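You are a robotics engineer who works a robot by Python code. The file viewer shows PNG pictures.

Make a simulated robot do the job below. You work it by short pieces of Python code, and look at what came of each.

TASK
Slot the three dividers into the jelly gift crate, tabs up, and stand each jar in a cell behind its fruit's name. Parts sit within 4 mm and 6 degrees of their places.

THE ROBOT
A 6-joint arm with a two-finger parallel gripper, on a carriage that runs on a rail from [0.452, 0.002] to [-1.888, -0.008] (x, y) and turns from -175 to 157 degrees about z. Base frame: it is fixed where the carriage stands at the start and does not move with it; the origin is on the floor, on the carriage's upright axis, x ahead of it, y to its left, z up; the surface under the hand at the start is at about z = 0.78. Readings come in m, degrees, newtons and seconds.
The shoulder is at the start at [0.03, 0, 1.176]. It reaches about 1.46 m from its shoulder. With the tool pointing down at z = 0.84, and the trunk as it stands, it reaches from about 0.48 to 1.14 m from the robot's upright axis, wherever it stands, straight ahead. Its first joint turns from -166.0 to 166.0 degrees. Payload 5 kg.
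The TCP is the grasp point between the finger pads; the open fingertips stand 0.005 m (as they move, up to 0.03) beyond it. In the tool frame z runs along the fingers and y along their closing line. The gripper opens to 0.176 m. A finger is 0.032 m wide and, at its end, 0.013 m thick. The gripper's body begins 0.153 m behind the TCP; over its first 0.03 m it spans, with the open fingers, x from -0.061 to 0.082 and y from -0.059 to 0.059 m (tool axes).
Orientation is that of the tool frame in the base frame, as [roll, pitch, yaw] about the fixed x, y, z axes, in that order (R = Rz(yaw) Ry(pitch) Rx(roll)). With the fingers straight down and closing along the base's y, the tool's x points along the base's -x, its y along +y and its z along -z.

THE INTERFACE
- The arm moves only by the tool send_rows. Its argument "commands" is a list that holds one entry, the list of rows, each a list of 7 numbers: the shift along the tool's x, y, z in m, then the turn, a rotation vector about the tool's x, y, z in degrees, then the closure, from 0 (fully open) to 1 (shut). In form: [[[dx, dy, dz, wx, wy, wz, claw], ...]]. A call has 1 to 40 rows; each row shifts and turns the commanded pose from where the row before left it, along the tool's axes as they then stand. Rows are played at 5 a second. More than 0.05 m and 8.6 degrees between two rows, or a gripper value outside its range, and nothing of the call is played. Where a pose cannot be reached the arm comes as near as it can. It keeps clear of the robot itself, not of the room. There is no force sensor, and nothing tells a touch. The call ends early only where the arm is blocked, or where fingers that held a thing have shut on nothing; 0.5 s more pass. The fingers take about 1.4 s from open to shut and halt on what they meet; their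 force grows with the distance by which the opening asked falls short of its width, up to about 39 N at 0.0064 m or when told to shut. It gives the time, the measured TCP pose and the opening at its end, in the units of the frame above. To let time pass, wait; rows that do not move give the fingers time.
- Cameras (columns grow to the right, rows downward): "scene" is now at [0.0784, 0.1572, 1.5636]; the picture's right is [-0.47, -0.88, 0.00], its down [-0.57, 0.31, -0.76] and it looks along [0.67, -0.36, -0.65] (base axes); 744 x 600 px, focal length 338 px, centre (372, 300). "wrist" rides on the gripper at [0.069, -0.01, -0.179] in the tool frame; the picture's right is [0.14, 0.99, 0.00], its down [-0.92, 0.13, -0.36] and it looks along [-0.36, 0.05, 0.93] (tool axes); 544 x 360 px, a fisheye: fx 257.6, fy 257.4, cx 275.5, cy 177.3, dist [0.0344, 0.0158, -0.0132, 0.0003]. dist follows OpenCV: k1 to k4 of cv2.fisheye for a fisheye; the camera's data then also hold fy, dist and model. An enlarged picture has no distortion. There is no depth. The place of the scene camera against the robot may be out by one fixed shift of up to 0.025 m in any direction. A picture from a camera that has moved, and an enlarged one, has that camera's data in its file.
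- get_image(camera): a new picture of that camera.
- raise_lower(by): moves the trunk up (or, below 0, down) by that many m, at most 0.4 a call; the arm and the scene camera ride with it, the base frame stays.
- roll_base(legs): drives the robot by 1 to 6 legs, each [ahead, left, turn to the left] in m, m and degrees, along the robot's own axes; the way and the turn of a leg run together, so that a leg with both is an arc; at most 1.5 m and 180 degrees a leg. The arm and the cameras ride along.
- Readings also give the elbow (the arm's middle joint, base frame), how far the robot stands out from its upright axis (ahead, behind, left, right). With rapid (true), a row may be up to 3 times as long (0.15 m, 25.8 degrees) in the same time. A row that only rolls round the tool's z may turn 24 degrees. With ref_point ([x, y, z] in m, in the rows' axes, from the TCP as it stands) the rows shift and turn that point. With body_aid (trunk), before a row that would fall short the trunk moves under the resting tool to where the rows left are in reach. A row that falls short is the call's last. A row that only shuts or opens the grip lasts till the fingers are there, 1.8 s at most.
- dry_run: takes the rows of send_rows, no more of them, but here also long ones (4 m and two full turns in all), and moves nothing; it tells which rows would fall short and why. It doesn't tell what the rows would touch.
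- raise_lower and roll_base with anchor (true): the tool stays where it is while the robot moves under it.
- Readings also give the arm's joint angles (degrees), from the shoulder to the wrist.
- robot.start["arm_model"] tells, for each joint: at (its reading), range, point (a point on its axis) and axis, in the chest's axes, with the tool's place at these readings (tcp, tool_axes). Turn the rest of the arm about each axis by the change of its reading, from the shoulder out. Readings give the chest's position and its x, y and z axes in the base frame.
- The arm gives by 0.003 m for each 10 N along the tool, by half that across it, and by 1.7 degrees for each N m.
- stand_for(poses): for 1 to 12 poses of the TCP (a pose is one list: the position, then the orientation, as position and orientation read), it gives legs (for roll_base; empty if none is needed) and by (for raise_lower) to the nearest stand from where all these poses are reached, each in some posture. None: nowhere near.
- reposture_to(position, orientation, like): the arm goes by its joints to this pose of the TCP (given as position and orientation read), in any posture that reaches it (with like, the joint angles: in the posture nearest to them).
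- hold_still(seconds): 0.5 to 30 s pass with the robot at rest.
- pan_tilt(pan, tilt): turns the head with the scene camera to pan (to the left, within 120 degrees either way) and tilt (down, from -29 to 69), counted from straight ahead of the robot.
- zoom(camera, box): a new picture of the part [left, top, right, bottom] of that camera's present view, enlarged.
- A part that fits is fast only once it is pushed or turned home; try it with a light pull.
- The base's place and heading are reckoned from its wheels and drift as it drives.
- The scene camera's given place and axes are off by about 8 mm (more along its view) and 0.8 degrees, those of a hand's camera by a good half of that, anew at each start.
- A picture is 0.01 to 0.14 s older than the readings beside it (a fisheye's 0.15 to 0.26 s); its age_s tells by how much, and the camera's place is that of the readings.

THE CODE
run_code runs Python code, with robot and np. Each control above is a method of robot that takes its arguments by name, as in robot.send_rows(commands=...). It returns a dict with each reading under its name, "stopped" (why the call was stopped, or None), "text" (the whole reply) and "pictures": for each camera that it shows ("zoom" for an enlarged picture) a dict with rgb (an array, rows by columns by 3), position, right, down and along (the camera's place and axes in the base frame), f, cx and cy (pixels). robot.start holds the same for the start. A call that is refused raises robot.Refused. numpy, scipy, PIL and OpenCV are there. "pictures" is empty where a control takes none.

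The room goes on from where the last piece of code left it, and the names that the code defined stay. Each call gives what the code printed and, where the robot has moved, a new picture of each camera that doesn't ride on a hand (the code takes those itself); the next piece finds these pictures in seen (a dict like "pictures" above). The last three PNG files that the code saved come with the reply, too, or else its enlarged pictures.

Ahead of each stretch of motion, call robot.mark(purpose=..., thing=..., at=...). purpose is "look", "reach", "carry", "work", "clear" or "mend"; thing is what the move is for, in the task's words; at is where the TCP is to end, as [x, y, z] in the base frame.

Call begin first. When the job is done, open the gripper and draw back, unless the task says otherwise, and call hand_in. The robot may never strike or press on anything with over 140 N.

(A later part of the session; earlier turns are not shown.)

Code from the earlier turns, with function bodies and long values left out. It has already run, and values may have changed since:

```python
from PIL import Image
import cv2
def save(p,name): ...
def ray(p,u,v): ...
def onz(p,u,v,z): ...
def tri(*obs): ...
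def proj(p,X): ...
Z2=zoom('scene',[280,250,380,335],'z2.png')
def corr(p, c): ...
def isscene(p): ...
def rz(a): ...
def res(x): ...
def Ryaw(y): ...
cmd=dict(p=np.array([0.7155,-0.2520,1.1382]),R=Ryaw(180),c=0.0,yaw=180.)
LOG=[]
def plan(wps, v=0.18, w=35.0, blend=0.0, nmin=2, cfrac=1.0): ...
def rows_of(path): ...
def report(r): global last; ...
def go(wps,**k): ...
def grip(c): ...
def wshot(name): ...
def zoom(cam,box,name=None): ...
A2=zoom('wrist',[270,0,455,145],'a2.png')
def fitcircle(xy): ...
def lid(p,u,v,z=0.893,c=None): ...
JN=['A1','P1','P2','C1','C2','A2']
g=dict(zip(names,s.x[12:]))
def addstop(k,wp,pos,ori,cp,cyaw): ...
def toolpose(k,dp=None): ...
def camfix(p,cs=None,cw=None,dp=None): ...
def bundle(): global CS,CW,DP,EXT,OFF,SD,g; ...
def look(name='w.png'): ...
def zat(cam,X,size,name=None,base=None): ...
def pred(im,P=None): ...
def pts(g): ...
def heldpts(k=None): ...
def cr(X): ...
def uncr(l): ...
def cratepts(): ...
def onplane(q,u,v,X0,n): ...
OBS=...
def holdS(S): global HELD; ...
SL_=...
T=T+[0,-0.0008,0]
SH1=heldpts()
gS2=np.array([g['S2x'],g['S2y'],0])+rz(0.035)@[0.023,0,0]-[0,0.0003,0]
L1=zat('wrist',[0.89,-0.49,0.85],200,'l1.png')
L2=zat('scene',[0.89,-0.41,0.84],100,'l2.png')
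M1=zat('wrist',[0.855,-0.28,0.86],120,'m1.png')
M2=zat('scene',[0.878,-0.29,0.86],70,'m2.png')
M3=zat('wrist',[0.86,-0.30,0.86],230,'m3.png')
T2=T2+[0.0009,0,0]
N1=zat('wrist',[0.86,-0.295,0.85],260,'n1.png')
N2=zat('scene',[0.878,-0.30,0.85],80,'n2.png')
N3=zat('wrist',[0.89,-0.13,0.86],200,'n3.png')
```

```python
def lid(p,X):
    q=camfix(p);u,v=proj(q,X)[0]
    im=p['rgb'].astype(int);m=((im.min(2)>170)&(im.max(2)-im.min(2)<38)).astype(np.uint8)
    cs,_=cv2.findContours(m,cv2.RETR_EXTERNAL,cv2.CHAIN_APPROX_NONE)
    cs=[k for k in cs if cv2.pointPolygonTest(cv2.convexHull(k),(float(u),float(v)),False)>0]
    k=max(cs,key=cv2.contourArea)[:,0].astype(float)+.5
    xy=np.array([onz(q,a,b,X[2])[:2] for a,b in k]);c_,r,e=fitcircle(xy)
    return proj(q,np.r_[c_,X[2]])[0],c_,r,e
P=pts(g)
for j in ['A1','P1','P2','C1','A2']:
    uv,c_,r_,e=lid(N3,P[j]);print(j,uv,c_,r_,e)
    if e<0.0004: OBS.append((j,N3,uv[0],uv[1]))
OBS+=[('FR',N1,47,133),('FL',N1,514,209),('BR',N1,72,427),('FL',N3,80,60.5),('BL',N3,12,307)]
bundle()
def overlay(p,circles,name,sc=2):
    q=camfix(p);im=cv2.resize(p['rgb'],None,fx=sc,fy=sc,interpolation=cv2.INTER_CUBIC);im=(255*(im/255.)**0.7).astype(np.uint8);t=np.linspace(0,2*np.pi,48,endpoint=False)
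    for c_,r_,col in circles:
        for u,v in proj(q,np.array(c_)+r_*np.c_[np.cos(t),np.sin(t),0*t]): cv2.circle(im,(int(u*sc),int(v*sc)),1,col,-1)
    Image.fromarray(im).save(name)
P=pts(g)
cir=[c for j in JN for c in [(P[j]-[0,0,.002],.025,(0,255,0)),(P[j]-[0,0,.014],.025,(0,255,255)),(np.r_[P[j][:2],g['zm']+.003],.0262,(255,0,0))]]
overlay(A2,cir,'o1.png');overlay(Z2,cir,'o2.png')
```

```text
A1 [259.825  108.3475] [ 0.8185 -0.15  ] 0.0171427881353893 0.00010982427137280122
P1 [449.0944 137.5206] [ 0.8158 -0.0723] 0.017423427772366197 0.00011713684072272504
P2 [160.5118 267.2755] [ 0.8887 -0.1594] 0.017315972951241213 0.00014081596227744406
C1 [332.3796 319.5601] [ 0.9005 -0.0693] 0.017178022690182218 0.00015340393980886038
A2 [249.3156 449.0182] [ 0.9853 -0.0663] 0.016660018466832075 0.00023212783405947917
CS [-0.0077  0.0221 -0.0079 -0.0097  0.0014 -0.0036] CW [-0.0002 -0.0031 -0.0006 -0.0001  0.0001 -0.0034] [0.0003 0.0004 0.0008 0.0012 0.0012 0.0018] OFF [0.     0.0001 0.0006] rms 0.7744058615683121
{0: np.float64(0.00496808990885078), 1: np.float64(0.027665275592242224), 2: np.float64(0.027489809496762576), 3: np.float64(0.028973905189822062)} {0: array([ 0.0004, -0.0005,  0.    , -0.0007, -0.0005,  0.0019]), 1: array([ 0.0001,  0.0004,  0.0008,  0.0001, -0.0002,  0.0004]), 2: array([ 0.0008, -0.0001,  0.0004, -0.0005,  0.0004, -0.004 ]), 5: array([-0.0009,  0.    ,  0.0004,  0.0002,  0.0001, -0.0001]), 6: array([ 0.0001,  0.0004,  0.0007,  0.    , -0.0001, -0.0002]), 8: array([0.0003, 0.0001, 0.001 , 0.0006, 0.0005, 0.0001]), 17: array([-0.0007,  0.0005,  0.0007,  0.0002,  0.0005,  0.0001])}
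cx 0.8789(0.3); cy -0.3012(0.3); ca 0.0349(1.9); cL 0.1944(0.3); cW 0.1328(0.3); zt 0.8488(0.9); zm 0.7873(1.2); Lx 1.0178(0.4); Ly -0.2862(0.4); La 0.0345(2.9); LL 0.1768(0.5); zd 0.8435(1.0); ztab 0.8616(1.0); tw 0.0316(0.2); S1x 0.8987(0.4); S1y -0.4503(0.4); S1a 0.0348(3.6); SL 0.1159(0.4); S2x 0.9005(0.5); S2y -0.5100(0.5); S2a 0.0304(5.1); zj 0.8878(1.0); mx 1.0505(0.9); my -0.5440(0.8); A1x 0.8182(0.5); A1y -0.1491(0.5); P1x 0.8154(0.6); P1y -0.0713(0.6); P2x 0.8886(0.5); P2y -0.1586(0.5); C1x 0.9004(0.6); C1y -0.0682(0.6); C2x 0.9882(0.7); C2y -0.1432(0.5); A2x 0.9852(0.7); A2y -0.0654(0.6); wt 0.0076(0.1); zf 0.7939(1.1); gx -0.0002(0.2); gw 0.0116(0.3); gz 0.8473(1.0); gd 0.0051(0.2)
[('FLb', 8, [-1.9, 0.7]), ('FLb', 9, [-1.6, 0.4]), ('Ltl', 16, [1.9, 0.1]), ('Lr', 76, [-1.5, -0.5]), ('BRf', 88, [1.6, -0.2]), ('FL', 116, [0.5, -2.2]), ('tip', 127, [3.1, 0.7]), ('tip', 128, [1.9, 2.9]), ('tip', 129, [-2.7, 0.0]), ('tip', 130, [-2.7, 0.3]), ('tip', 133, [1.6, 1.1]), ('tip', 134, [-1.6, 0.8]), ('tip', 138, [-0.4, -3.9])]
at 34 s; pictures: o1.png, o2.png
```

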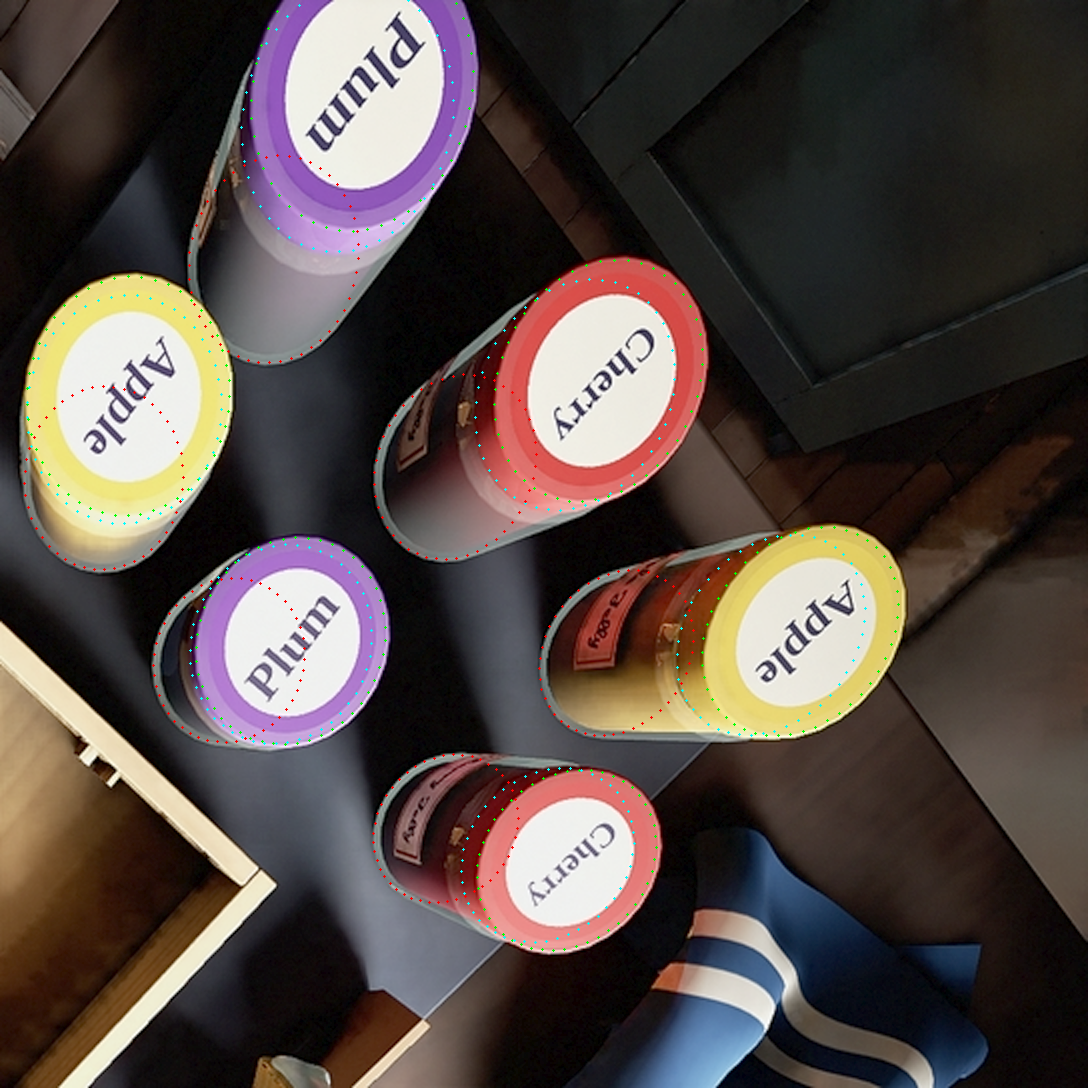

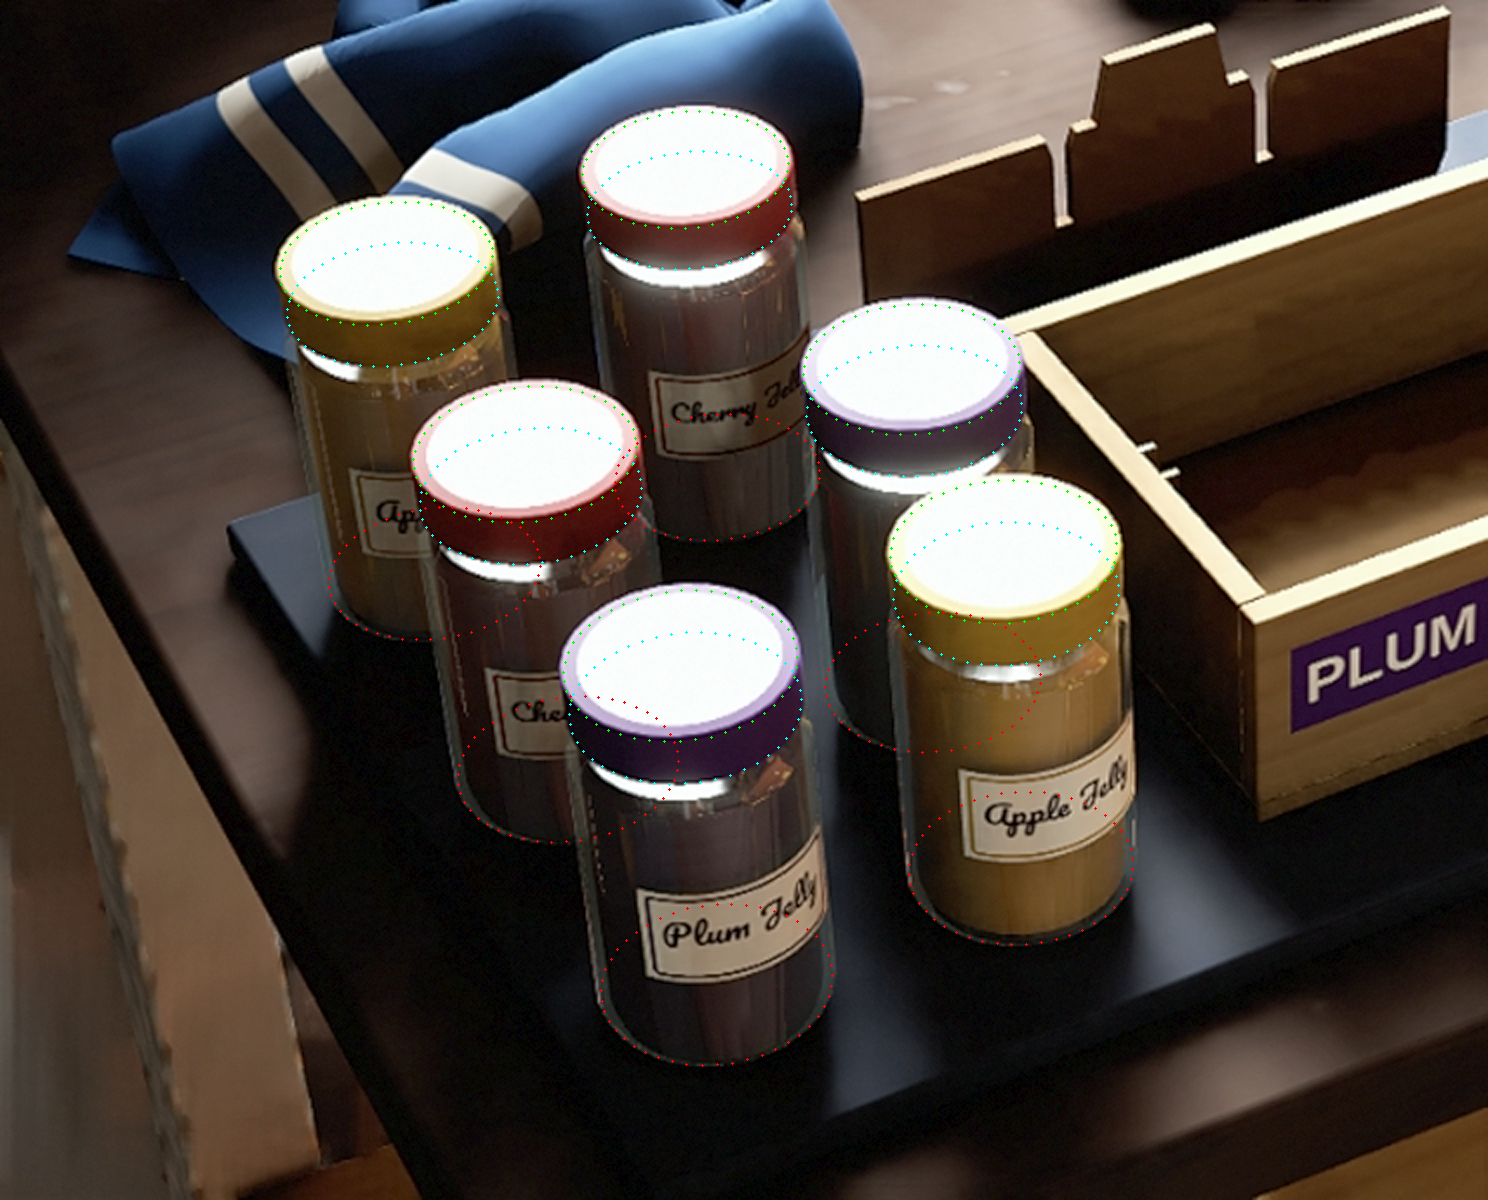

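```python
SH2=heldpts();P=pts(g)
robot.mark(purpose='clear',thing='second short divider',at=[T2[0],T2[1],0.94])
grip(0.86)
J=P['A1']-[0,0.0003,0]
robot.mark(purpose='reach',thing='first apple jar',at=[J[0],J[1],0.900])
r=go([([T2[0],T2[1],0.945],182.15,.86),([J[0],J[1],0.945],182.0,.64),([J[0],J[1],0.900],182.0,.64)],v=0.12,blend=0.02)
Wn=look(None)
Q1=zat('wrist',P['A1'],200,'q1.png');pred(Q1)
Q2=zat('scene',[0.85,-0.24,0.86],110,'q2.png');pred(Q2,{**cratepts(),**SH2})
print(lid(Q1,P['A1']),toolpose(len(LOG))[0])
```

```text
stopped None cmd [ 0.9019 -0.2707  0.8617] 182.15 meas [0.9014, -0.2693, 0.8612] [-180.0, 0.0, -178.2] err mm [-0.5  1.4 -0.5] w 0.0248 t 35.0 chest [-0.0005, 0.0004, 1.1754]
stopped None cmd [ 0.8182 -0.1494  0.9   ] 182.0 meas [0.8168, -0.1489, 0.8998] [-180.0, 0.2, -178.2] err mm [-1.4  0.5 -0.2] w 0.0631 t 38.4 chest [-0.0005, 0.0004, 1.1754]
stop 19 cam-cmd [ 1.2054 -0.8085  0.4233] read-cmd [-1.3589  0.5422 -0.2   ] rot cam [-0.2326 -0.2246 -0.1831] rot read [ 0.0066 -0.1999 -0.2   ]
{'FL': [123.7, 188.2], 'FLb': [153.3, 157.0], 'BL': [107.7, 479.5], 'BLb': [135.8, 403.6], 'A1': [272.2, 274.0], 'P1': [508.2, 305.0], 'P2': [212.5, 449.4], 'C1': [446.8, 510.5], 'tip2': [222.3, 497.3], 'tip3': [274.1, 213.3], 'FLi': [102.2, 205.3], 'FLf': [132.8, 174.0], 'FLg': [85.2, 328.7], 'BLi': [91.1, 463.6], 'BLf': [119.5, 396.4], 'BLg': [84.3, 353.9]}
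{'FR': [683.2, 264.0], 'FRb': [673.0, 356.8], 'FL': [352.5, 385.8], 'FLb': [353.5, 480.3], 'BR': [541.9, 137.8], 'BRb': [536.8, 228.3], 'BL': [226.6, 242.7], 'BLb': [231.7, 335.2], 'FRi': [662.5, 260.7], 'FRf': [654.0, 343.9], 'FRg': [596.4, 213.6], 'FLi': [358.5, 372.0], 'FLf': [359.2, 456.6], 'FLg': [315.3, 312.5], 'BRi': [537.8, 148.4], 'BRf': [533.4, 229.7], 'BRg': [584.2, 202.6], 'BLi': [246.4, 245.9], 'BLf': [250.3, 328.9], 'BLg': [304.2, 300.1], 'hn': [462.4, 332.0], 'hf': [347.8, 212.2], 'htn': [419.4, 258.0], 'htf': [387.9, 225.5], 'hnb': [459.7, 417.9], 'hfb': [348.7, 296.4], 'hsb': [402.5, 355.2], 'hst': [402.9, 312.7]}
(array([275.4975, 271.3681]), array([ 0.8171, -0.1483]), np.float64(0.017377304545611632), np.float64(9.066964504987854e-05)) [ 0.8181 -0.1495  0.9003]
at 38 s; pictures: scene, q1.png, q2.png
```

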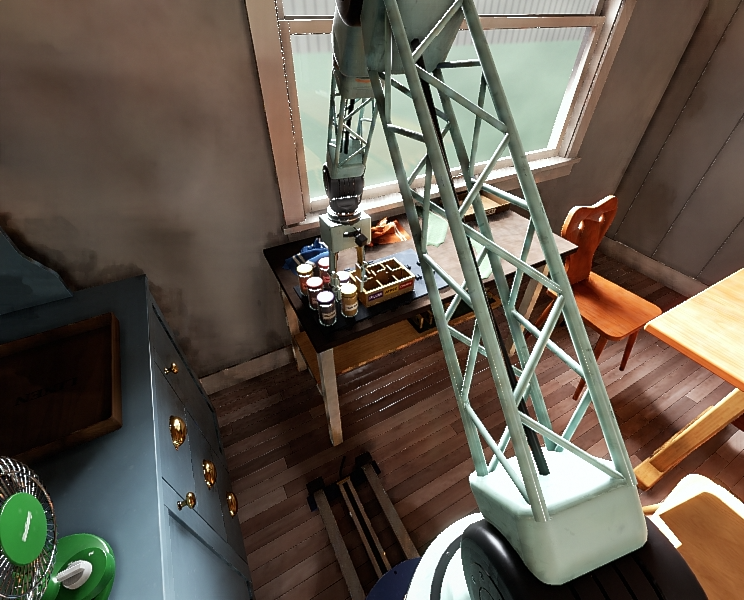

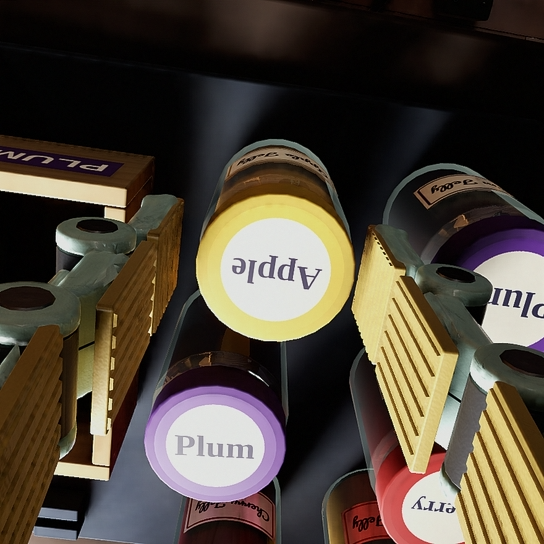

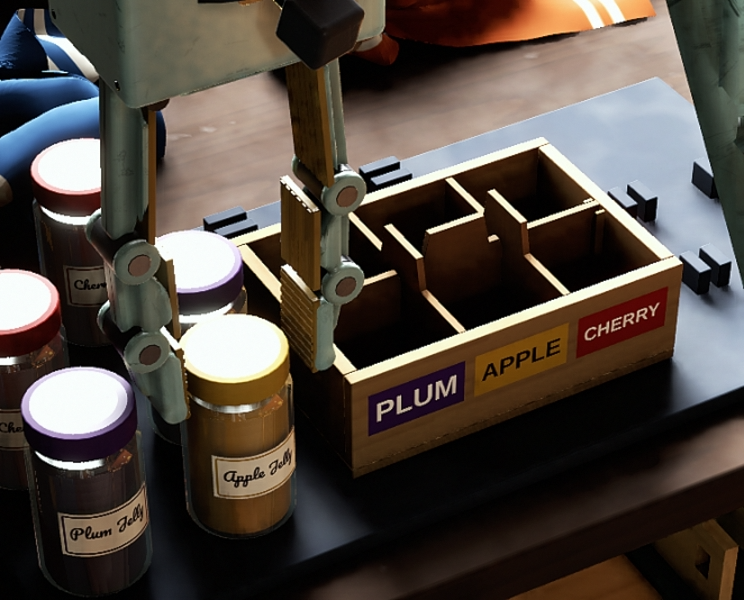

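```python
def jarintool(name=None,z=None):
    # lid centre in the tool frame, from the white disc in the wrist picture
    t,R=toolpose(len(LOG));X=t+R.apply(JT) if z is None else np.r_[t[:2],z]
    im=zat('wrist',X,110,name);uv,c_,r_,e=lid(im,X)
    j=R.inv().apply(np.r_[c_,X[2]]-t);print('lid in tool',j*1e3,'r',round(r_*1e3,2),'fit',round(e*1e3,2));return j
def cell(i,j): return uncr([i*0.0304,{1:0.0608,0:-0.0006,-1:-0.0614}[j],0])
r=grip(0.77)
Wn=look(None);JT=jarintool(z=g['zj'])
Cc=cell(-1,0);Tj=Cc-Ryaw(182).apply(JT)-[0,0.0003,0];print(Cc,Tj)
robot.mark(purpose='carry',thing='first apple jar',at=[Tj[0],Tj[1],0.9064])
r=go([([J[0],J[1],1.000],182,.77),([Tj[0],Tj[1],1.000],182.0,.77),([Tj[0],Tj[1],0.985],182.0,.77)],v=0.15,blend=0.015)
Wn=look(None);JT2=jarintool()
R1=zat('wrist',np.r_[Cc[:2],0.85],200,'r1.png');pred(R1,cratepts())
R2=zat('scene',np.r_[Cc[:2],0.89],90)
def jarcircles():
    t,R=toolpose(len(LOG));X=t+R.apply(JT)
    return [(X-[0,0,.002],.025,(0,255,0)),(X-[0,0,.0975],.0262,(255,0,0))]
overlay(R2,jarcircles(),'r2.png');overlay(R1,jarcircles()+[(np.r_[Cc[:2],0.85],0.0265,(0,255,255))],'r1.png')
print(cr(jarcircles()[0][0]))
```

```text
stopped None cmd [ 0.8182 -0.1494  0.9   ] 182.0 meas [0.8169, -0.1487, 0.9] [-180.0, 0.2, -178.2] err mm [-1.3  0.7  0. ] w 0.0536 t 39.2 chest [-0.0005, 0.0004, 1.1754]
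stop 20 cam-cmd [ 1.3414 -0.6045  0.5314] read-cmd [-1.2589  0.7422  0.    ] rot cam [-0.2655 -0.2365 -0.1774] rot read [ 0.0066 -0.1999 -0.2   ]
lid in tool [ 0.1394 -0.4037 12.6048] r 17.51 fit 0.05
[ 0.8485 -0.3028  0.    ] [ 0.8486 -0.3027  0.0126]
stopped None cmd [ 0.8486 -0.3027  0.985 ] 182.0 meas [0.8492, -0.3034, 0.9855] [-180.0, 0.0, -178.2] err mm [ 0.6 -0.7  0.5] w 0.0536 t 42.0 chest [-0.0003, 0.0003, 1.1753]
stop 21 cam-cmd [-0.4913 -0.6901  0.1669] read-cmd [ 0.5536 -0.6716  0.5   ] rot cam [-0.0892 -0.0712 -0.0294] rot read [-0.  -0.  -0.2]
lid in tool [ 0.0983 -0.3901 12.6048] r 17.59 fit 0.05
{'FR': [89.3, 193.0], 'FRb': [118.4, 184.9], 'FL': [471.0, 248.5], 'FLb': [440.2, 232.0], 'BR': [81.6, 431.6], 'BRb': [108.4, 391.0], 'BL': [412.9, 473.6], 'BLb': [393.5, 428.1], 'FRi': [104.0, 210.8], 'FRf': [128.1, 201.0], 'FRg': [110.1, 312.8], 'FLi': [452.9, 261.1], 'FLf': [427.6, 244.5], 'FLg': [419.3, 354.9], 'BRi': [95.4, 421.5], 'BRf': [118.0, 385.7], 'BRg': [109.1, 333.3], 'BLi': [403.1, 460.8], 'BLf': [386.7, 420.8], 'BLg': [414.5, 374.4]}
[-0.0304 -0.0012  0.9709]
at 42 s; pictures: scene, r2.png, r1.png
```

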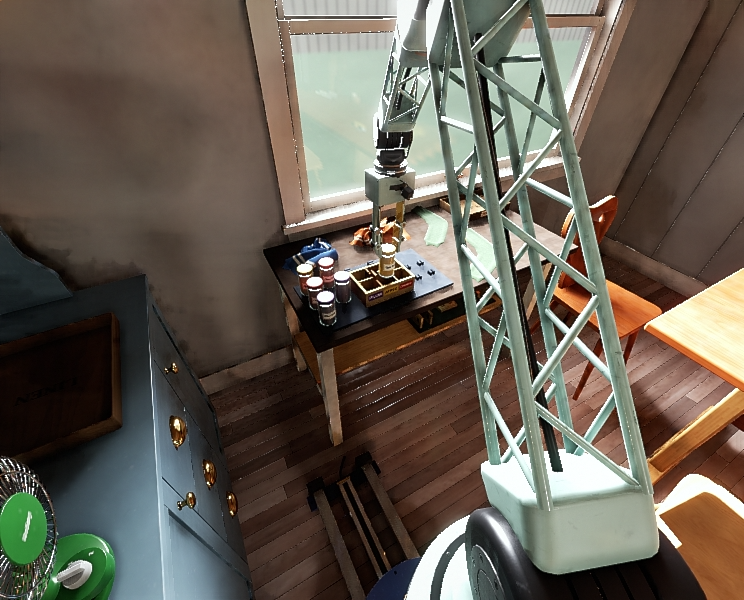

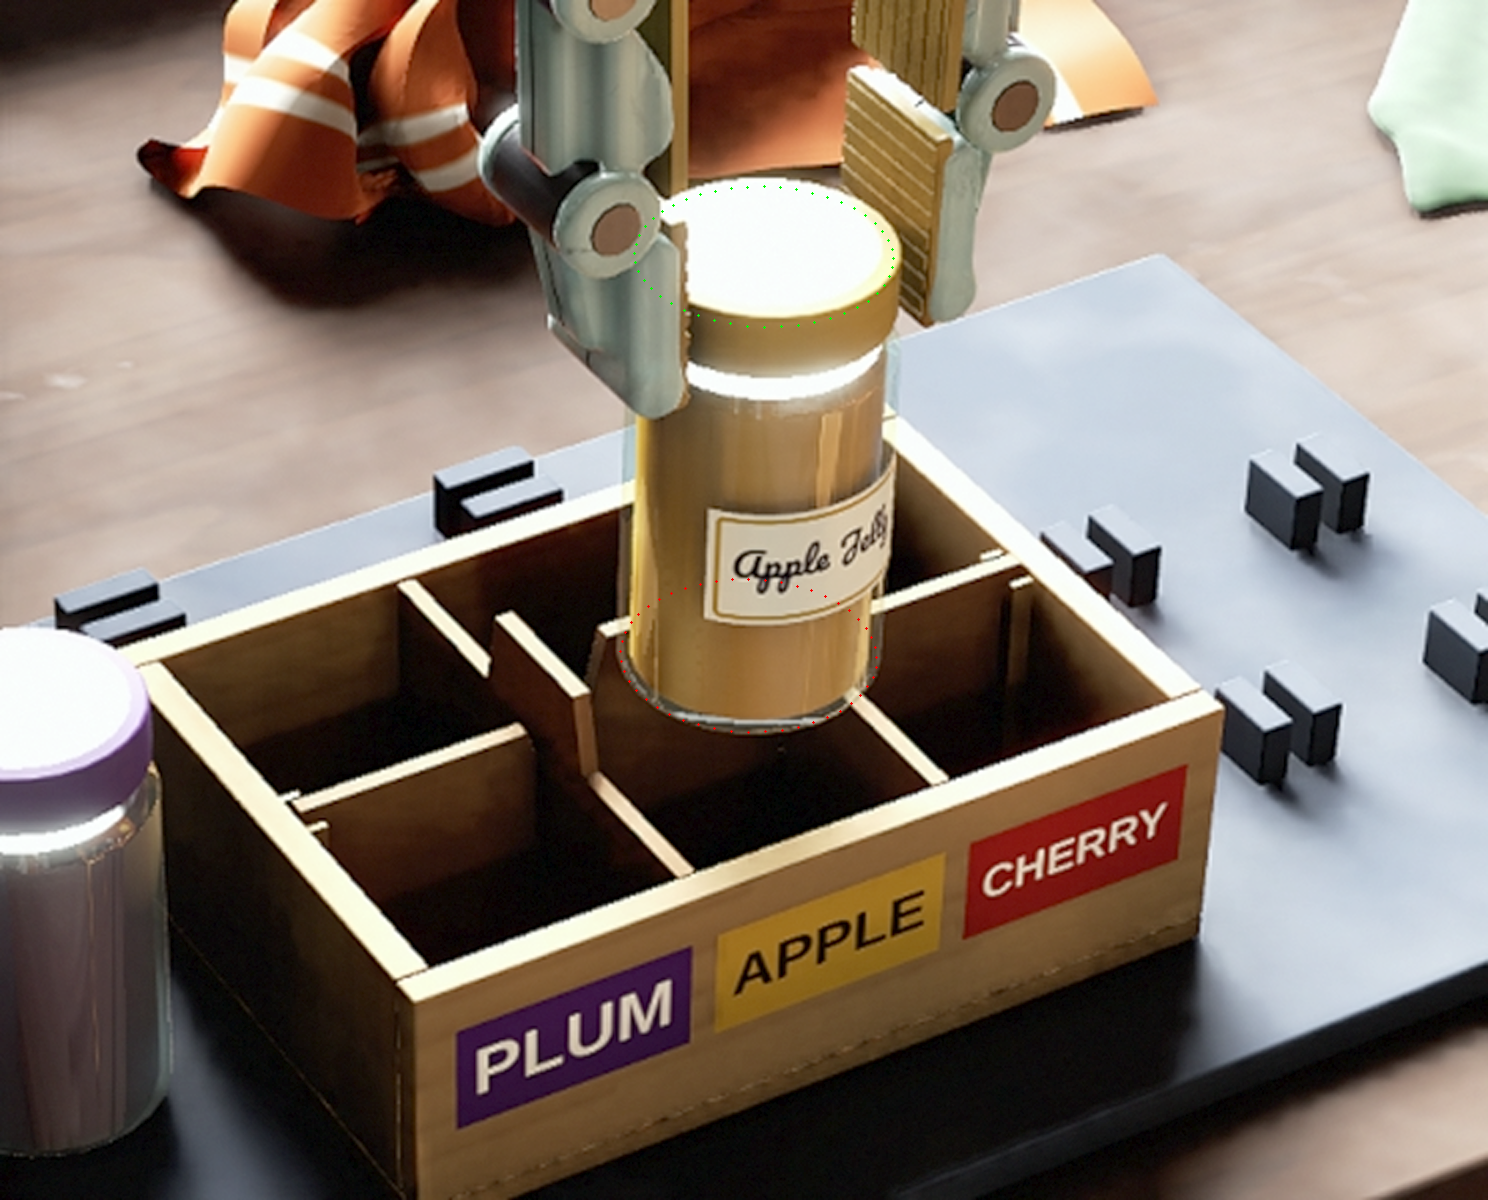

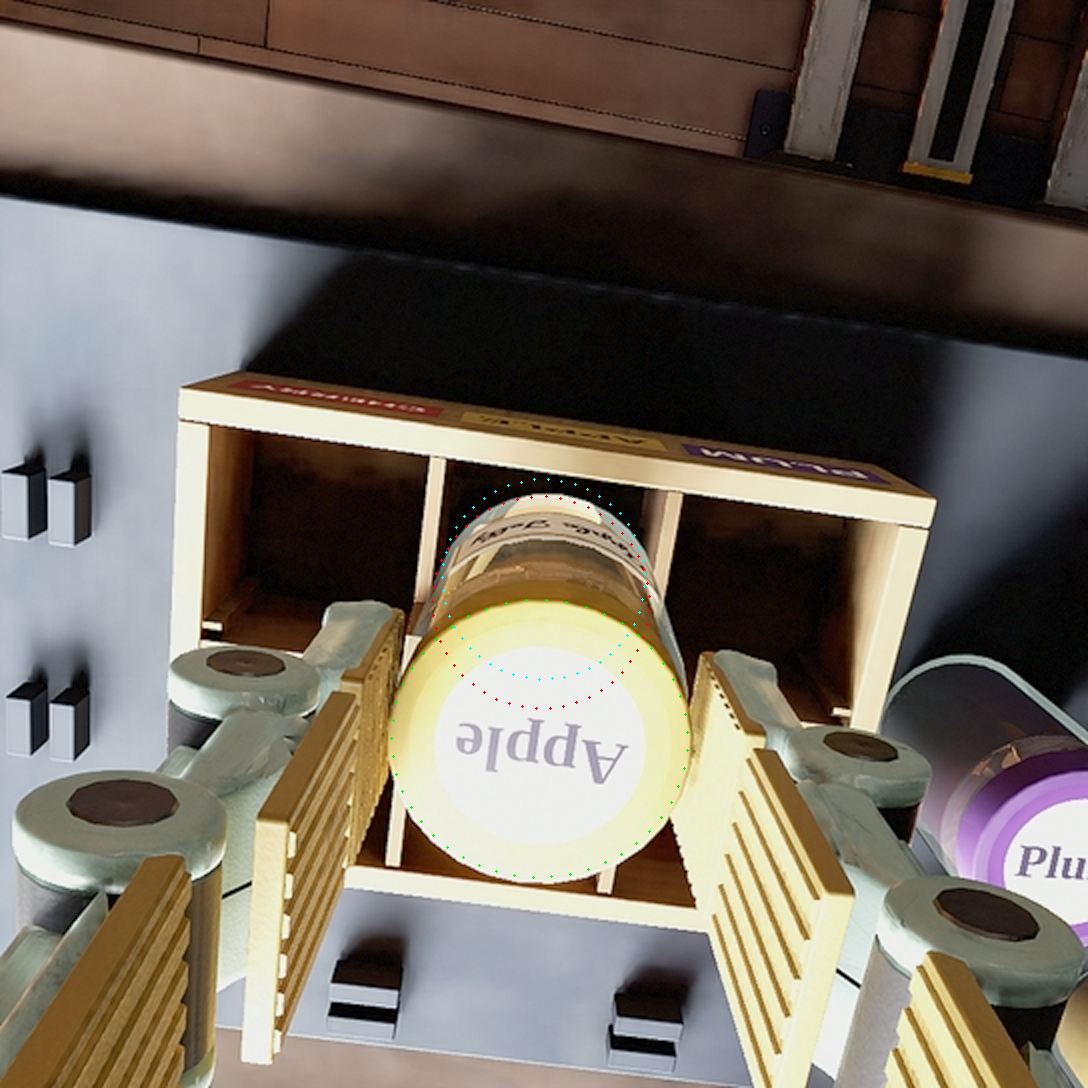

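```python
Tj=Tj+[0.0003,0.0003,0]
robot.mark(purpose='carry',thing='first apple jar',at=[Tj[0],Tj[1],0.9062])
r=go([([Tj[0],Tj[1],0.9062],182.0,.77)],v=0.07)
Wn=look(None);JT2=jarintool()
R1=zat('wrist',np.r_[Cc[:2],0.85],240,'r1.png');pred(R1,cratepts())
R2=zat('scene',np.r_[Cc[:2],0.86],90)
overlay(R2,jarcircles(),'r2.png',1)
print(cr(jarcircles()[0][0]));pred(R2,cratepts())
```

```text
stopped None cmd [ 0.8489 -0.3024  0.9062] 182.0 meas [0.8485, -0.303, 0.9064] [179.9, 0.0, -178.2] err mm [-0.4 -0.6  0.2] w 0.0536 t 44.1 chest [-0.0002, 0.0003, 1.1754]
stop 22 cam-cmd [ 0.3523 -1.3158  0.0867] read-cmd [-0.4464 -0.5716  0.2   ] rot cam [ 0.0551  0.0207 -0.1772] rot read [ 0.0999  0.0033 -0.2   ]
lid in tool [ 0.1107 -0.3833 12.6048] r 17.64 fit 0.05
{'FR': [74.6, 180.3], 'FRb': [113.9, 169.5], 'FL': [482.6, 237.6], 'FLb': [441.5, 216.1], 'BR': [75.7, 423.9], 'BRb': [109.2, 372.8], 'BL': [415.7, 463.4], 'BLb': [391.5, 407.2], 'FRi': [91.1, 199.2], 'FRf': [123.5, 186.0], 'FRg': [101.4, 304.8], 'FLi': [463.0, 250.8], 'FLf': [429.2, 229.0], 'FLg': [424.8, 346.4], 'BRi': [89.5, 413.9], 'BRf': [118.0, 368.6], 'BRg': [101.0, 325.6], 'BLi': [406.0, 451.1], 'BLf': [385.3, 401.3], 'BLg': [419.4, 365.9]}
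[-0.0301 -0.001   0.892 ]
{'FR': [611.6, 297.3], 'FRb': [599.3, 410.4], 'FL': [208.5, 445.7], 'FLb': [209.7, 561.0], 'BR': [439.4, 143.4], 'BRb': [433.2, 253.7], 'BL': [55.1, 271.3], 'BLb': [61.2, 384.1], 'FRi': [586.4, 293.3], 'FRf': [576.1, 394.7], 'FRg': [505.8, 235.9], 'FLi': [215.8, 428.9], 'FLf': [216.6, 532.1], 'FLg': [163.1, 356.4], 'BRi': [434.4, 156.3], 'BRf': [429.0, 255.5], 'BRg': [490.9, 222.4], 'BLi': [79.1, 275.2], 'BLf': [84.0, 376.4], 'BLg': [149.6, 341.3]}
at 44 s; pictures: scene, r1.png, r2.png
```

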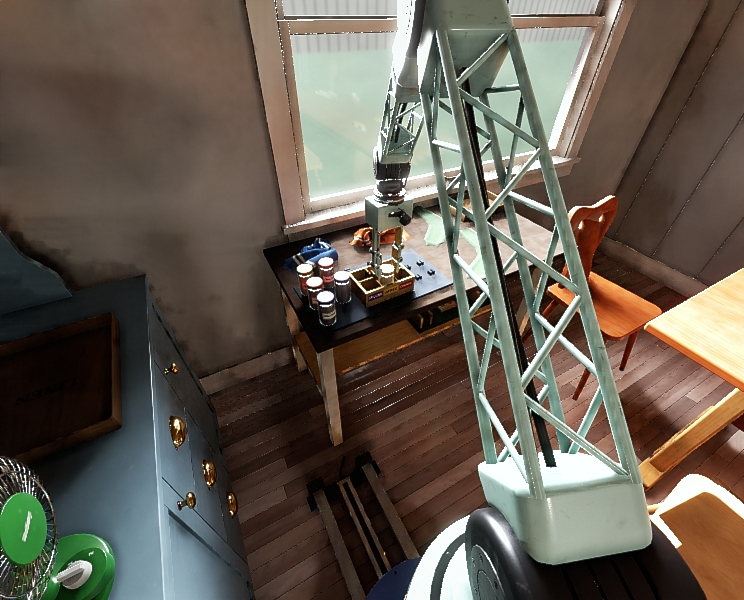

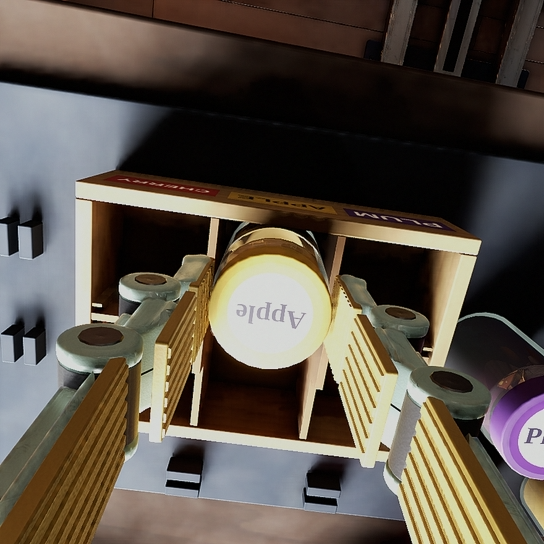

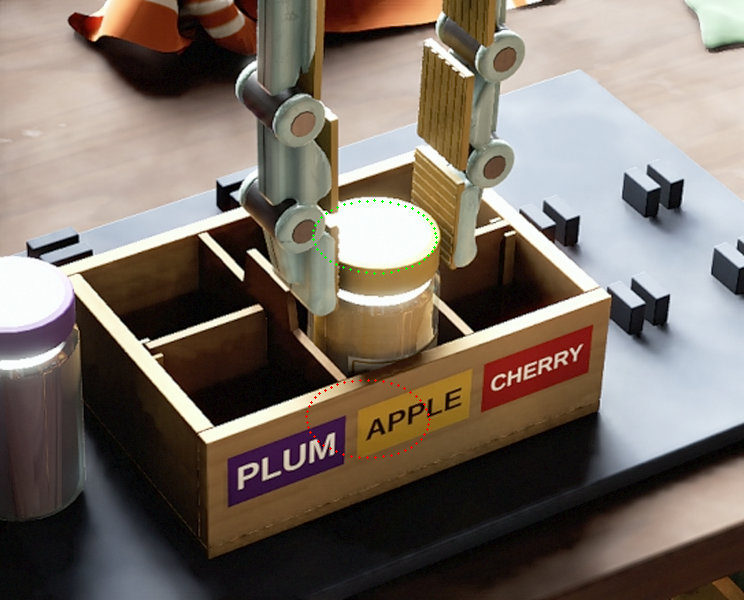

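```python
OPEN=0.645;SHUT=0.76
PLACED=[]
def fetch(prev,j,thing,yaw,shift,ci,cj,zc,rel=OPEN,via=None):
    global JT,Wn,Cc,Tj,R1,R2
    t,R=toolpose(len(LOG));PLACED.append(t+R.apply(JT))
    p0=cmd['p'].copy()
    robot.mark(purpose='clear',thing=prev,at=[p0[0],p0[1],0.952])
    grip(rel)
    J=pts(g)[j]+Ryaw(yaw).apply([shift,0,0])
    robot.mark(purpose='reach',thing=thing,at=[J[0],J[1],0.900])
    r=go([([p0[0],p0[1],0.952],cmd['yaw'],rel),([J[0],J[1],0.950],yaw,OPEN-0.01),([J[0],J[1],0.900],yaw,OPEN-0.01)],v=0.15,blend=0.018)
    assert not r['stopped'] and abs(r['position'][2]-0.9)<0.004
    r=grip(SHUT);assert 0.048<r['grip_width']<0.057
    Wn=look(None);JT=jarintool(z=g['zj']);assert abs(JT[0]+shift)<0.003 and abs(JT[1])<0.002
    Cc=cell(ci,cj);Tj=Cc-Ryaw(yaw).apply(JT)+[0.0002,0,0];print(Cc,Tj)
    robot.mark(purpose='carry',thing=thing,at=[Tj[0],Tj[1],0.9062])
    r=go([([J[0],J[1],zc],yaw,SHUT),([Tj[0],Tj[1],zc],yaw,SHUT),([Tj[0],Tj[1],0.985],yaw,SHUT)],v=0.17,blend=0.018)
    check()
def check():
    global Wn,R1,R2
    Wn=look(None)
    try: jarintool()
    except Exception as e: print(e)
    R1=zat('wrist',np.r_[(Cc[:2]+[g['cx'],g['cy']])/2,0.85],220);pred(R1,{k:X for k,X in cratepts().items() if len(k)==2})
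    R2=zat('scene',np.r_[(Cc[:2]+[g['cx'],g['cy']])/2,0.885],100);pred(R2,{k:X for k,X in cratepts().items() if len(k)==2})
    pl=[(X-[0,0,.002],.025,(0,255,0)) for X in PLACED]
    overlay(R2,jarcircles()+pl,'r2.png',1);overlay(R1,jarcircles()+pl+[(np.r_[Cc[:2],0.85],0.0265,(0,255,255))],'r1.png')
    print('jar in crate frame',cr(jarcircles()[0][0]),cr(jarcircles()[1][0]),'cell',cr(Cc))
fetch('first apple jar','A2','second apple jar',182.,0,1,0,1.028)
```

```text
stopped None cmd [ 0.8489 -0.3024  0.9062] 182.0 meas [0.8484, -0.303, 0.9068] [-180.0, 0.0, -178.2] err mm [-0.5 -0.6  0.6] w 0.0623 t 45.0 chest [-0.0005, 0.0004, 1.1754]
stopped None cmd [ 0.9852 -0.0654  0.9   ] 182.0 meas [0.9851, -0.0666, 0.9012] [-180.0, -0.2, -178.3] err mm [-0.1 -1.2  1.2] w 0.0652 t 48.7 chest [-0.0005, 0.0005, 1.1754]
stopped None cmd [ 0.9852 -0.0654  0.9   ] 182.0 meas [0.985, -0.0665, 0.9014] [179.9, -0.2, -178.3] err mm [-0.2 -1.1  1.4] w 0.0538 t 49.3 chest [-0.0005, 0.0004, 1.1754]
stop 25 cam-cmd [ 0.2635  0.1107 -0.0408] read-cmd [-0.1862 -1.0582  1.4   ] rot cam [-0.0565  0.1927 -0.1259] rot read [ 0.0935  0.2031 -0.3002]
lid in tool [-0.6573 -0.2937 12.8082] r 17.47 fit 0.17
[ 0.9093 -0.3007  0.    ] [ 0.9088 -0.3004  0.0128]
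stopped None cmd [ 0.9088 -0.3004  0.985 ] 182.0 meas [0.9074, -0.302, 0.9855] [-180.0, -0.2, -178.3] err mm [-1.4 -1.6  0.5] w 0.0538 t 52.8 chest [-0.0004, 0.0004, 1.1754]
stop 26 cam-cmd [-0.0165 -2.2764  1.6041] read-cmd [-1.417 -1.555  0.5  ] rot cam [-0.1407  0.1405 -0.0647] rot read [-0.0065  0.1999 -0.3   ]
lid in tool [-0.654  -0.2337 12.8081] r 17.63 fit 0.05
{'FR': [112.2, 119.8], 'FL': [467.8, 175.0], 'BR': [104.3, 357.4], 'BL': [410.4, 398.4]}
{'FR': [639.8, 393.8], 'FL': [276.5, 527.6], 'BR': [484.6, 255.1], 'BL': [138.2, 370.4]}
jar in crate frame [ 0.0302 -0.0015  0.971 ] [ 0.0302 -0.0015  0.8755] cell [ 0.0304 -0.0006  0.    ]
at 53 s; pictures: scene, r2.png, r1.png
```

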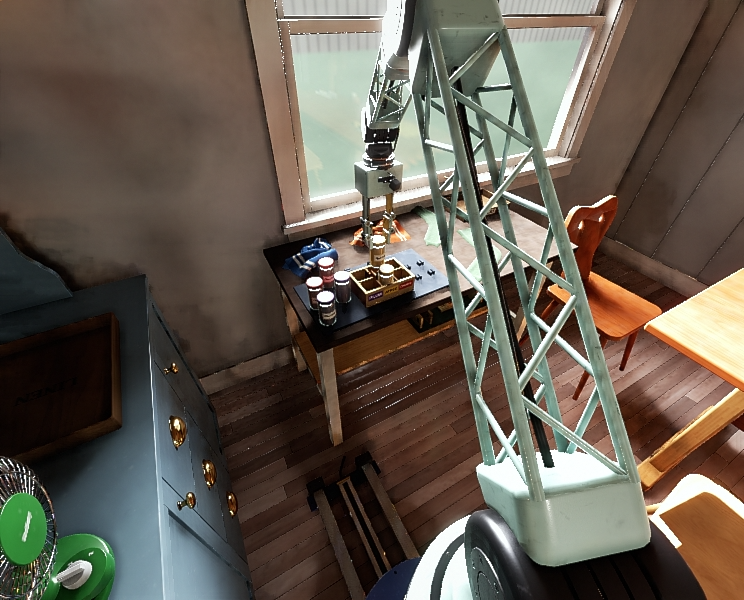

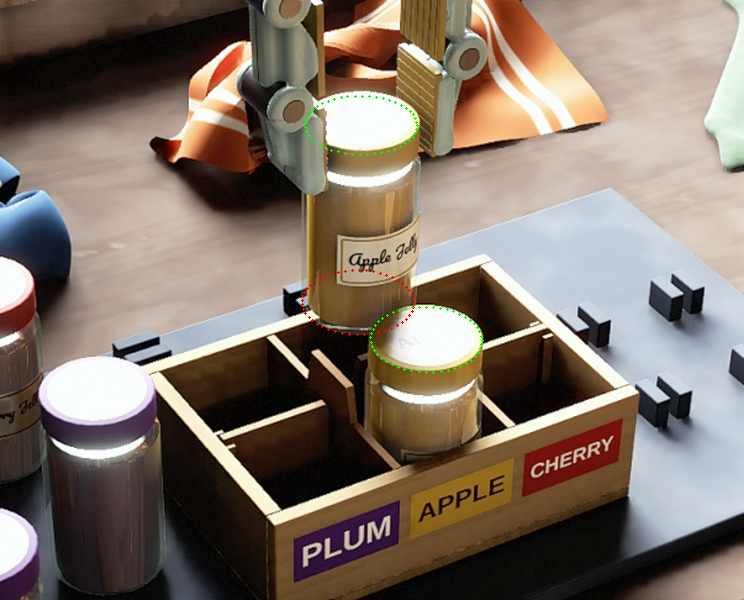

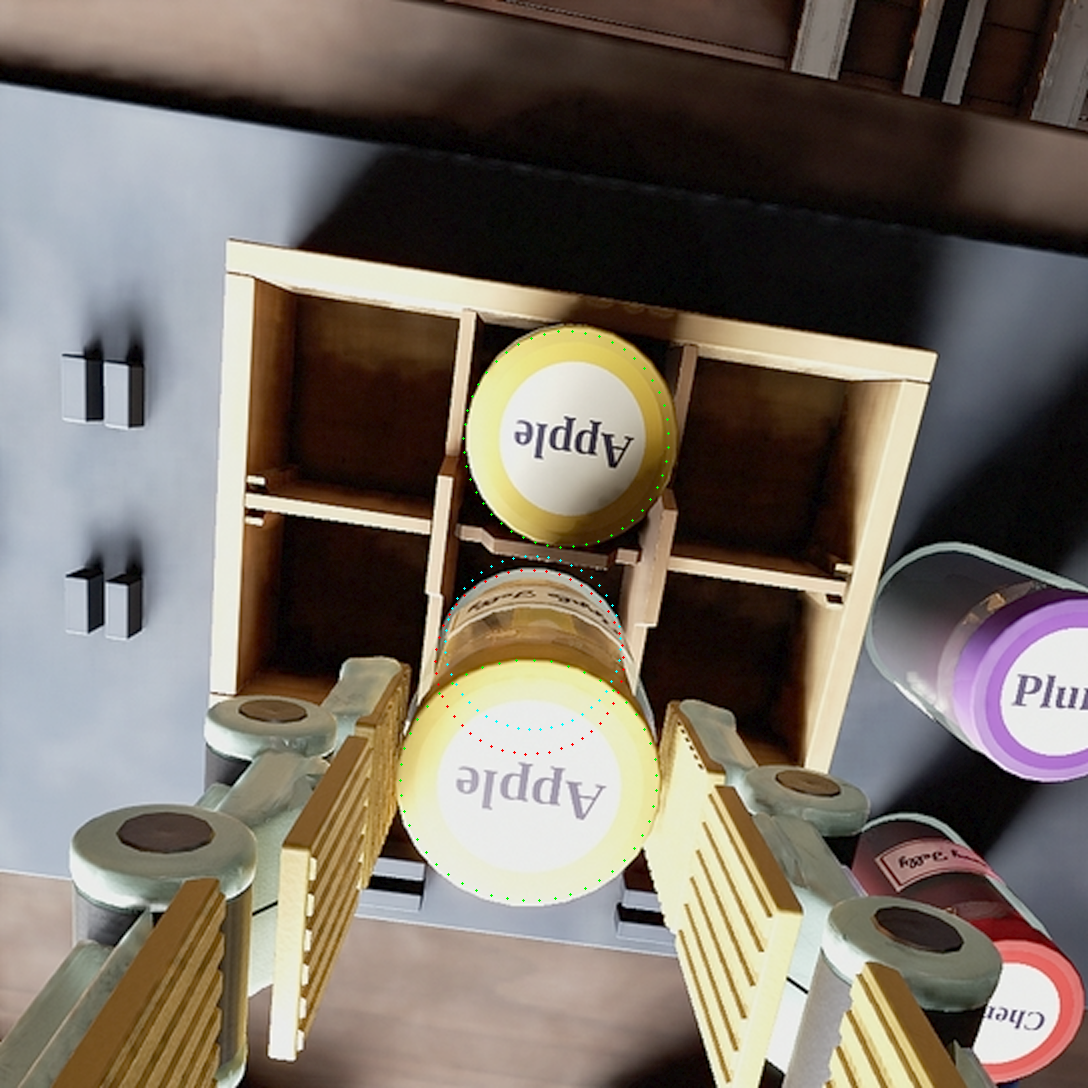

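```python
def lower(thing,d):
    global Tj
    Tj=Tj+np.r_[d,0]
    robot.mark(purpose='carry',thing=thing,at=[Tj[0],Tj[1],0.9062])
    r=go([([Tj[0],Tj[1],0.981],cmd['yaw'],SHUT),([Tj[0],Tj[1],0.9062],cmd['yaw'],SHUT)],v=0.07)
    check()
lower('second apple jar',[0.0002,0.0014])
```

```text
stopped None cmd [ 0.909  -0.299   0.9062] 182.0 meas [0.9094, -0.2993, 0.9081] [-180.0, -0.2, -178.3] err mm [ 0.4 -0.3  1.9] w 0.0538 t 55.0 chest [-0.0003, 0.0003, 1.1754]
stop 27 cam-cmd [0.1583 0.3361 0.1703] read-cmd [ 0.383 -0.255  1.9  ] rot cam [-0.0657  0.1818 -0.0831] rot read [-0.0065  0.1999 -0.3   ]
lid in tool [-0.645  -0.2317 12.8082] r 17.63 fit 0.05
{'FR': [49.3, 47.6], 'FL': [539.7, 124.4], 'BR': [50.4, 366.8], 'BL': [453.2, 418.6]}
{'FR': [639.8, 393.8], 'FL': [276.5, 527.6], 'BR': [484.6, 255.1], 'BL': [138.2, 370.4]}
jar in crate frame [0.031  0.0008 0.8922] [0.031  0.0008 0.7967] cell [ 0.0304 -0.0006  0.    ]
at 55 s; pictures: scene, r2.png, r1.png
```

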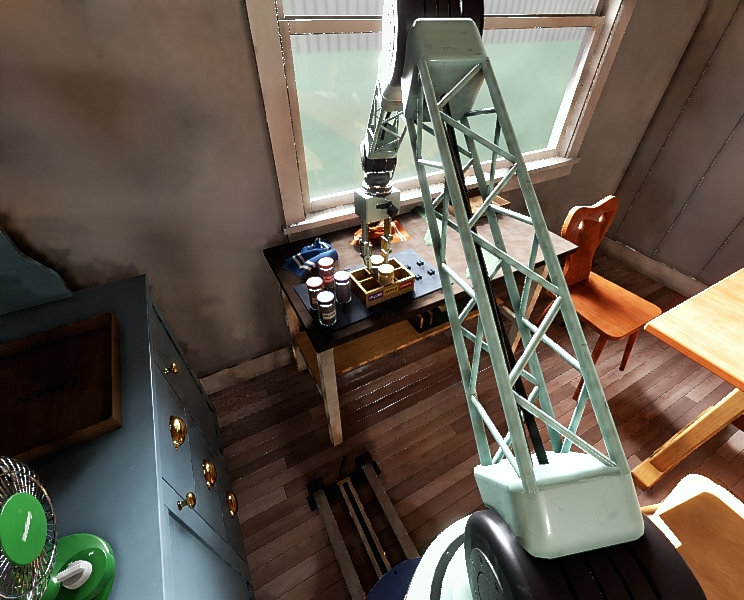

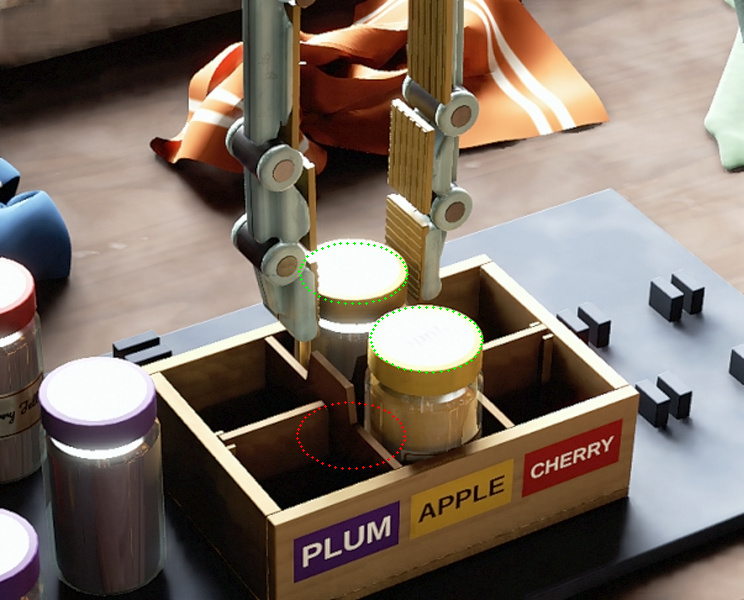

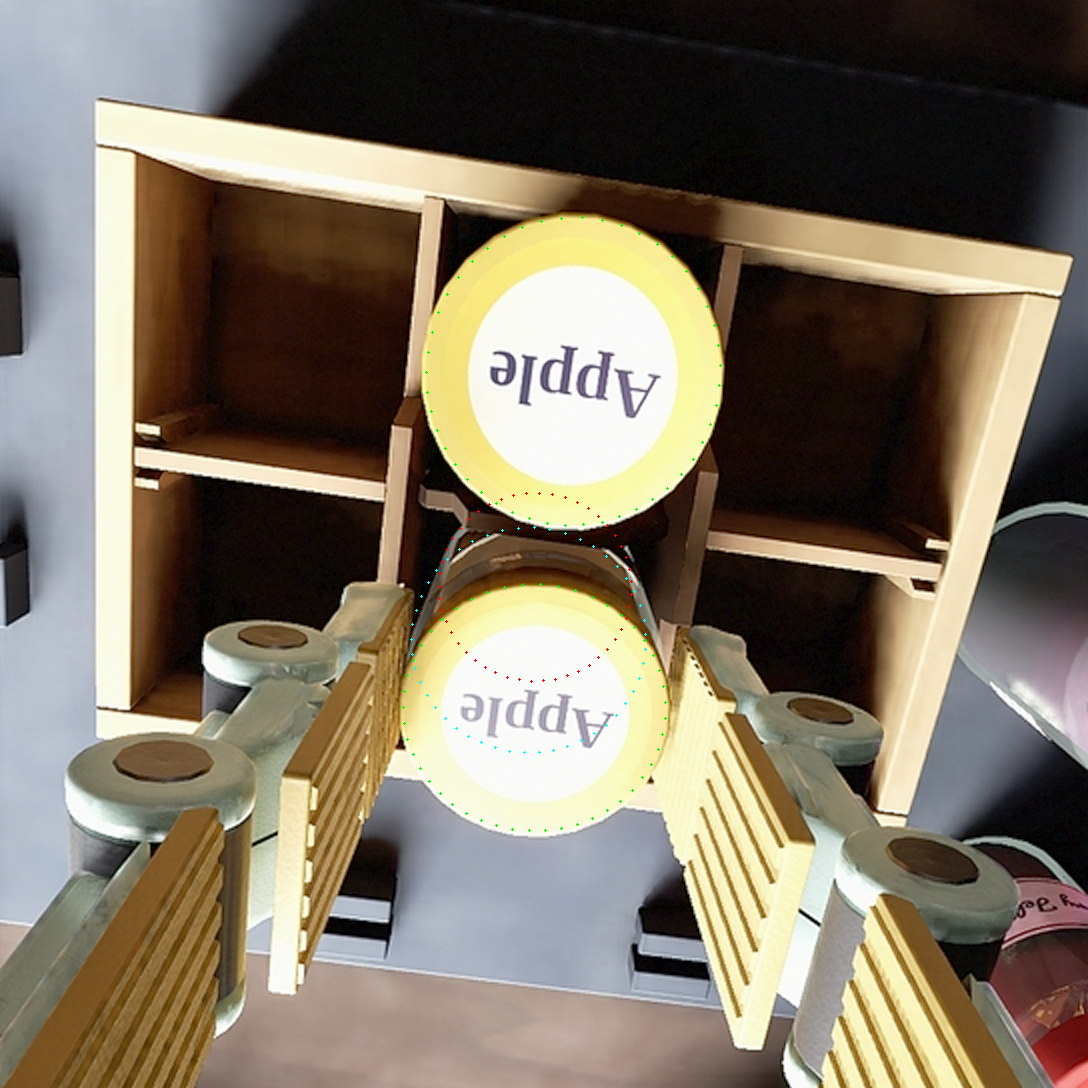

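```python
fetch('second apple jar','C1','first cherry jar',137.,-0.006,-1,-1,1.030)
```

```text
stopped None cmd [ 0.909  -0.299   0.9062] 182.0 meas [0.9095, -0.2993, 0.9085] [-180.0, -0.2, -178.3] err mm [ 0.5 -0.3  2.3] w 0.0625 t 55.5 chest [-0.0005, 0.0004, 1.1754]
stopped None cmd [ 0.9048 -0.0723  0.9   ] 137.0 meas [0.9047, -0.0723, 0.899] [-179.9, -0.1, 136.8] err mm [-0.1  0.  -1. ] w 0.0625 t 58.8 chest [-0.0004, 0.0004, 1.1754]
stopped None cmd [ 0.9048 -0.0723  0.9   ] 137.0 meas [0.9045, -0.0722, 0.8993] [-179.8, -0.1, 136.8] err mm [-0.3  0.1 -0.7] w 0.0537 t 59.5 chest [-0.0005, 0.0004, 1.1754]
stop 30 cam-cmd [ 0.5408 -0.6273 -1.184 ] read-cmd [-0.2527  0.1189 -0.7   ] rot cam [-0.1091  0.1629 -0.1333] rot read [-0.0777  0.2097 -0.1998]
lid in tool [ 5.6462 -0.2478 12.0046] r 17.47 fit 0.06
[ 0.8506 -0.3636  0.    ] [ 0.8551 -0.3673  0.012 ]
stopped None cmd [ 0.8551 -0.3673  0.985 ] 137.0 meas [0.8542, -0.3666, 0.9857] [-179.9, -0.1, 136.8] err mm [-0.9  0.7  0.7] w 0.0537 t 63.3 chest [-0.0003, 0.0003, 1.1754]
stop 31 cam-cmd [-0.5559  0.249  -0.8838] read-cmd [-0.9406  0.6692  0.7   ] rot cam [-0.1356  0.1812  0.0783] rot read [-0.0047  0.1413 -0.1999]
lid in tool [ 5.6129 -0.3336 12.0049] r 17.47 fit 0.28
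{'FR': [111.1, 298.6], 'FL': [397.4, 75.0], 'BR': [238.0, 456.2], 'BL': [506.8, 281.6]}
{'FR': [551.0, 379.0], 'FL': [187.7, 512.8], 'BR': [395.8, 240.3], 'BL': [49.4, 355.6]}
jar in crate frame [-0.0306 -0.0611  0.9712] [-0.0306 -0.0611  0.8757] cell [-0.0304 -0.0614  0.    ]
at 63 s; pictures: scene, r2.png, r1.png
```

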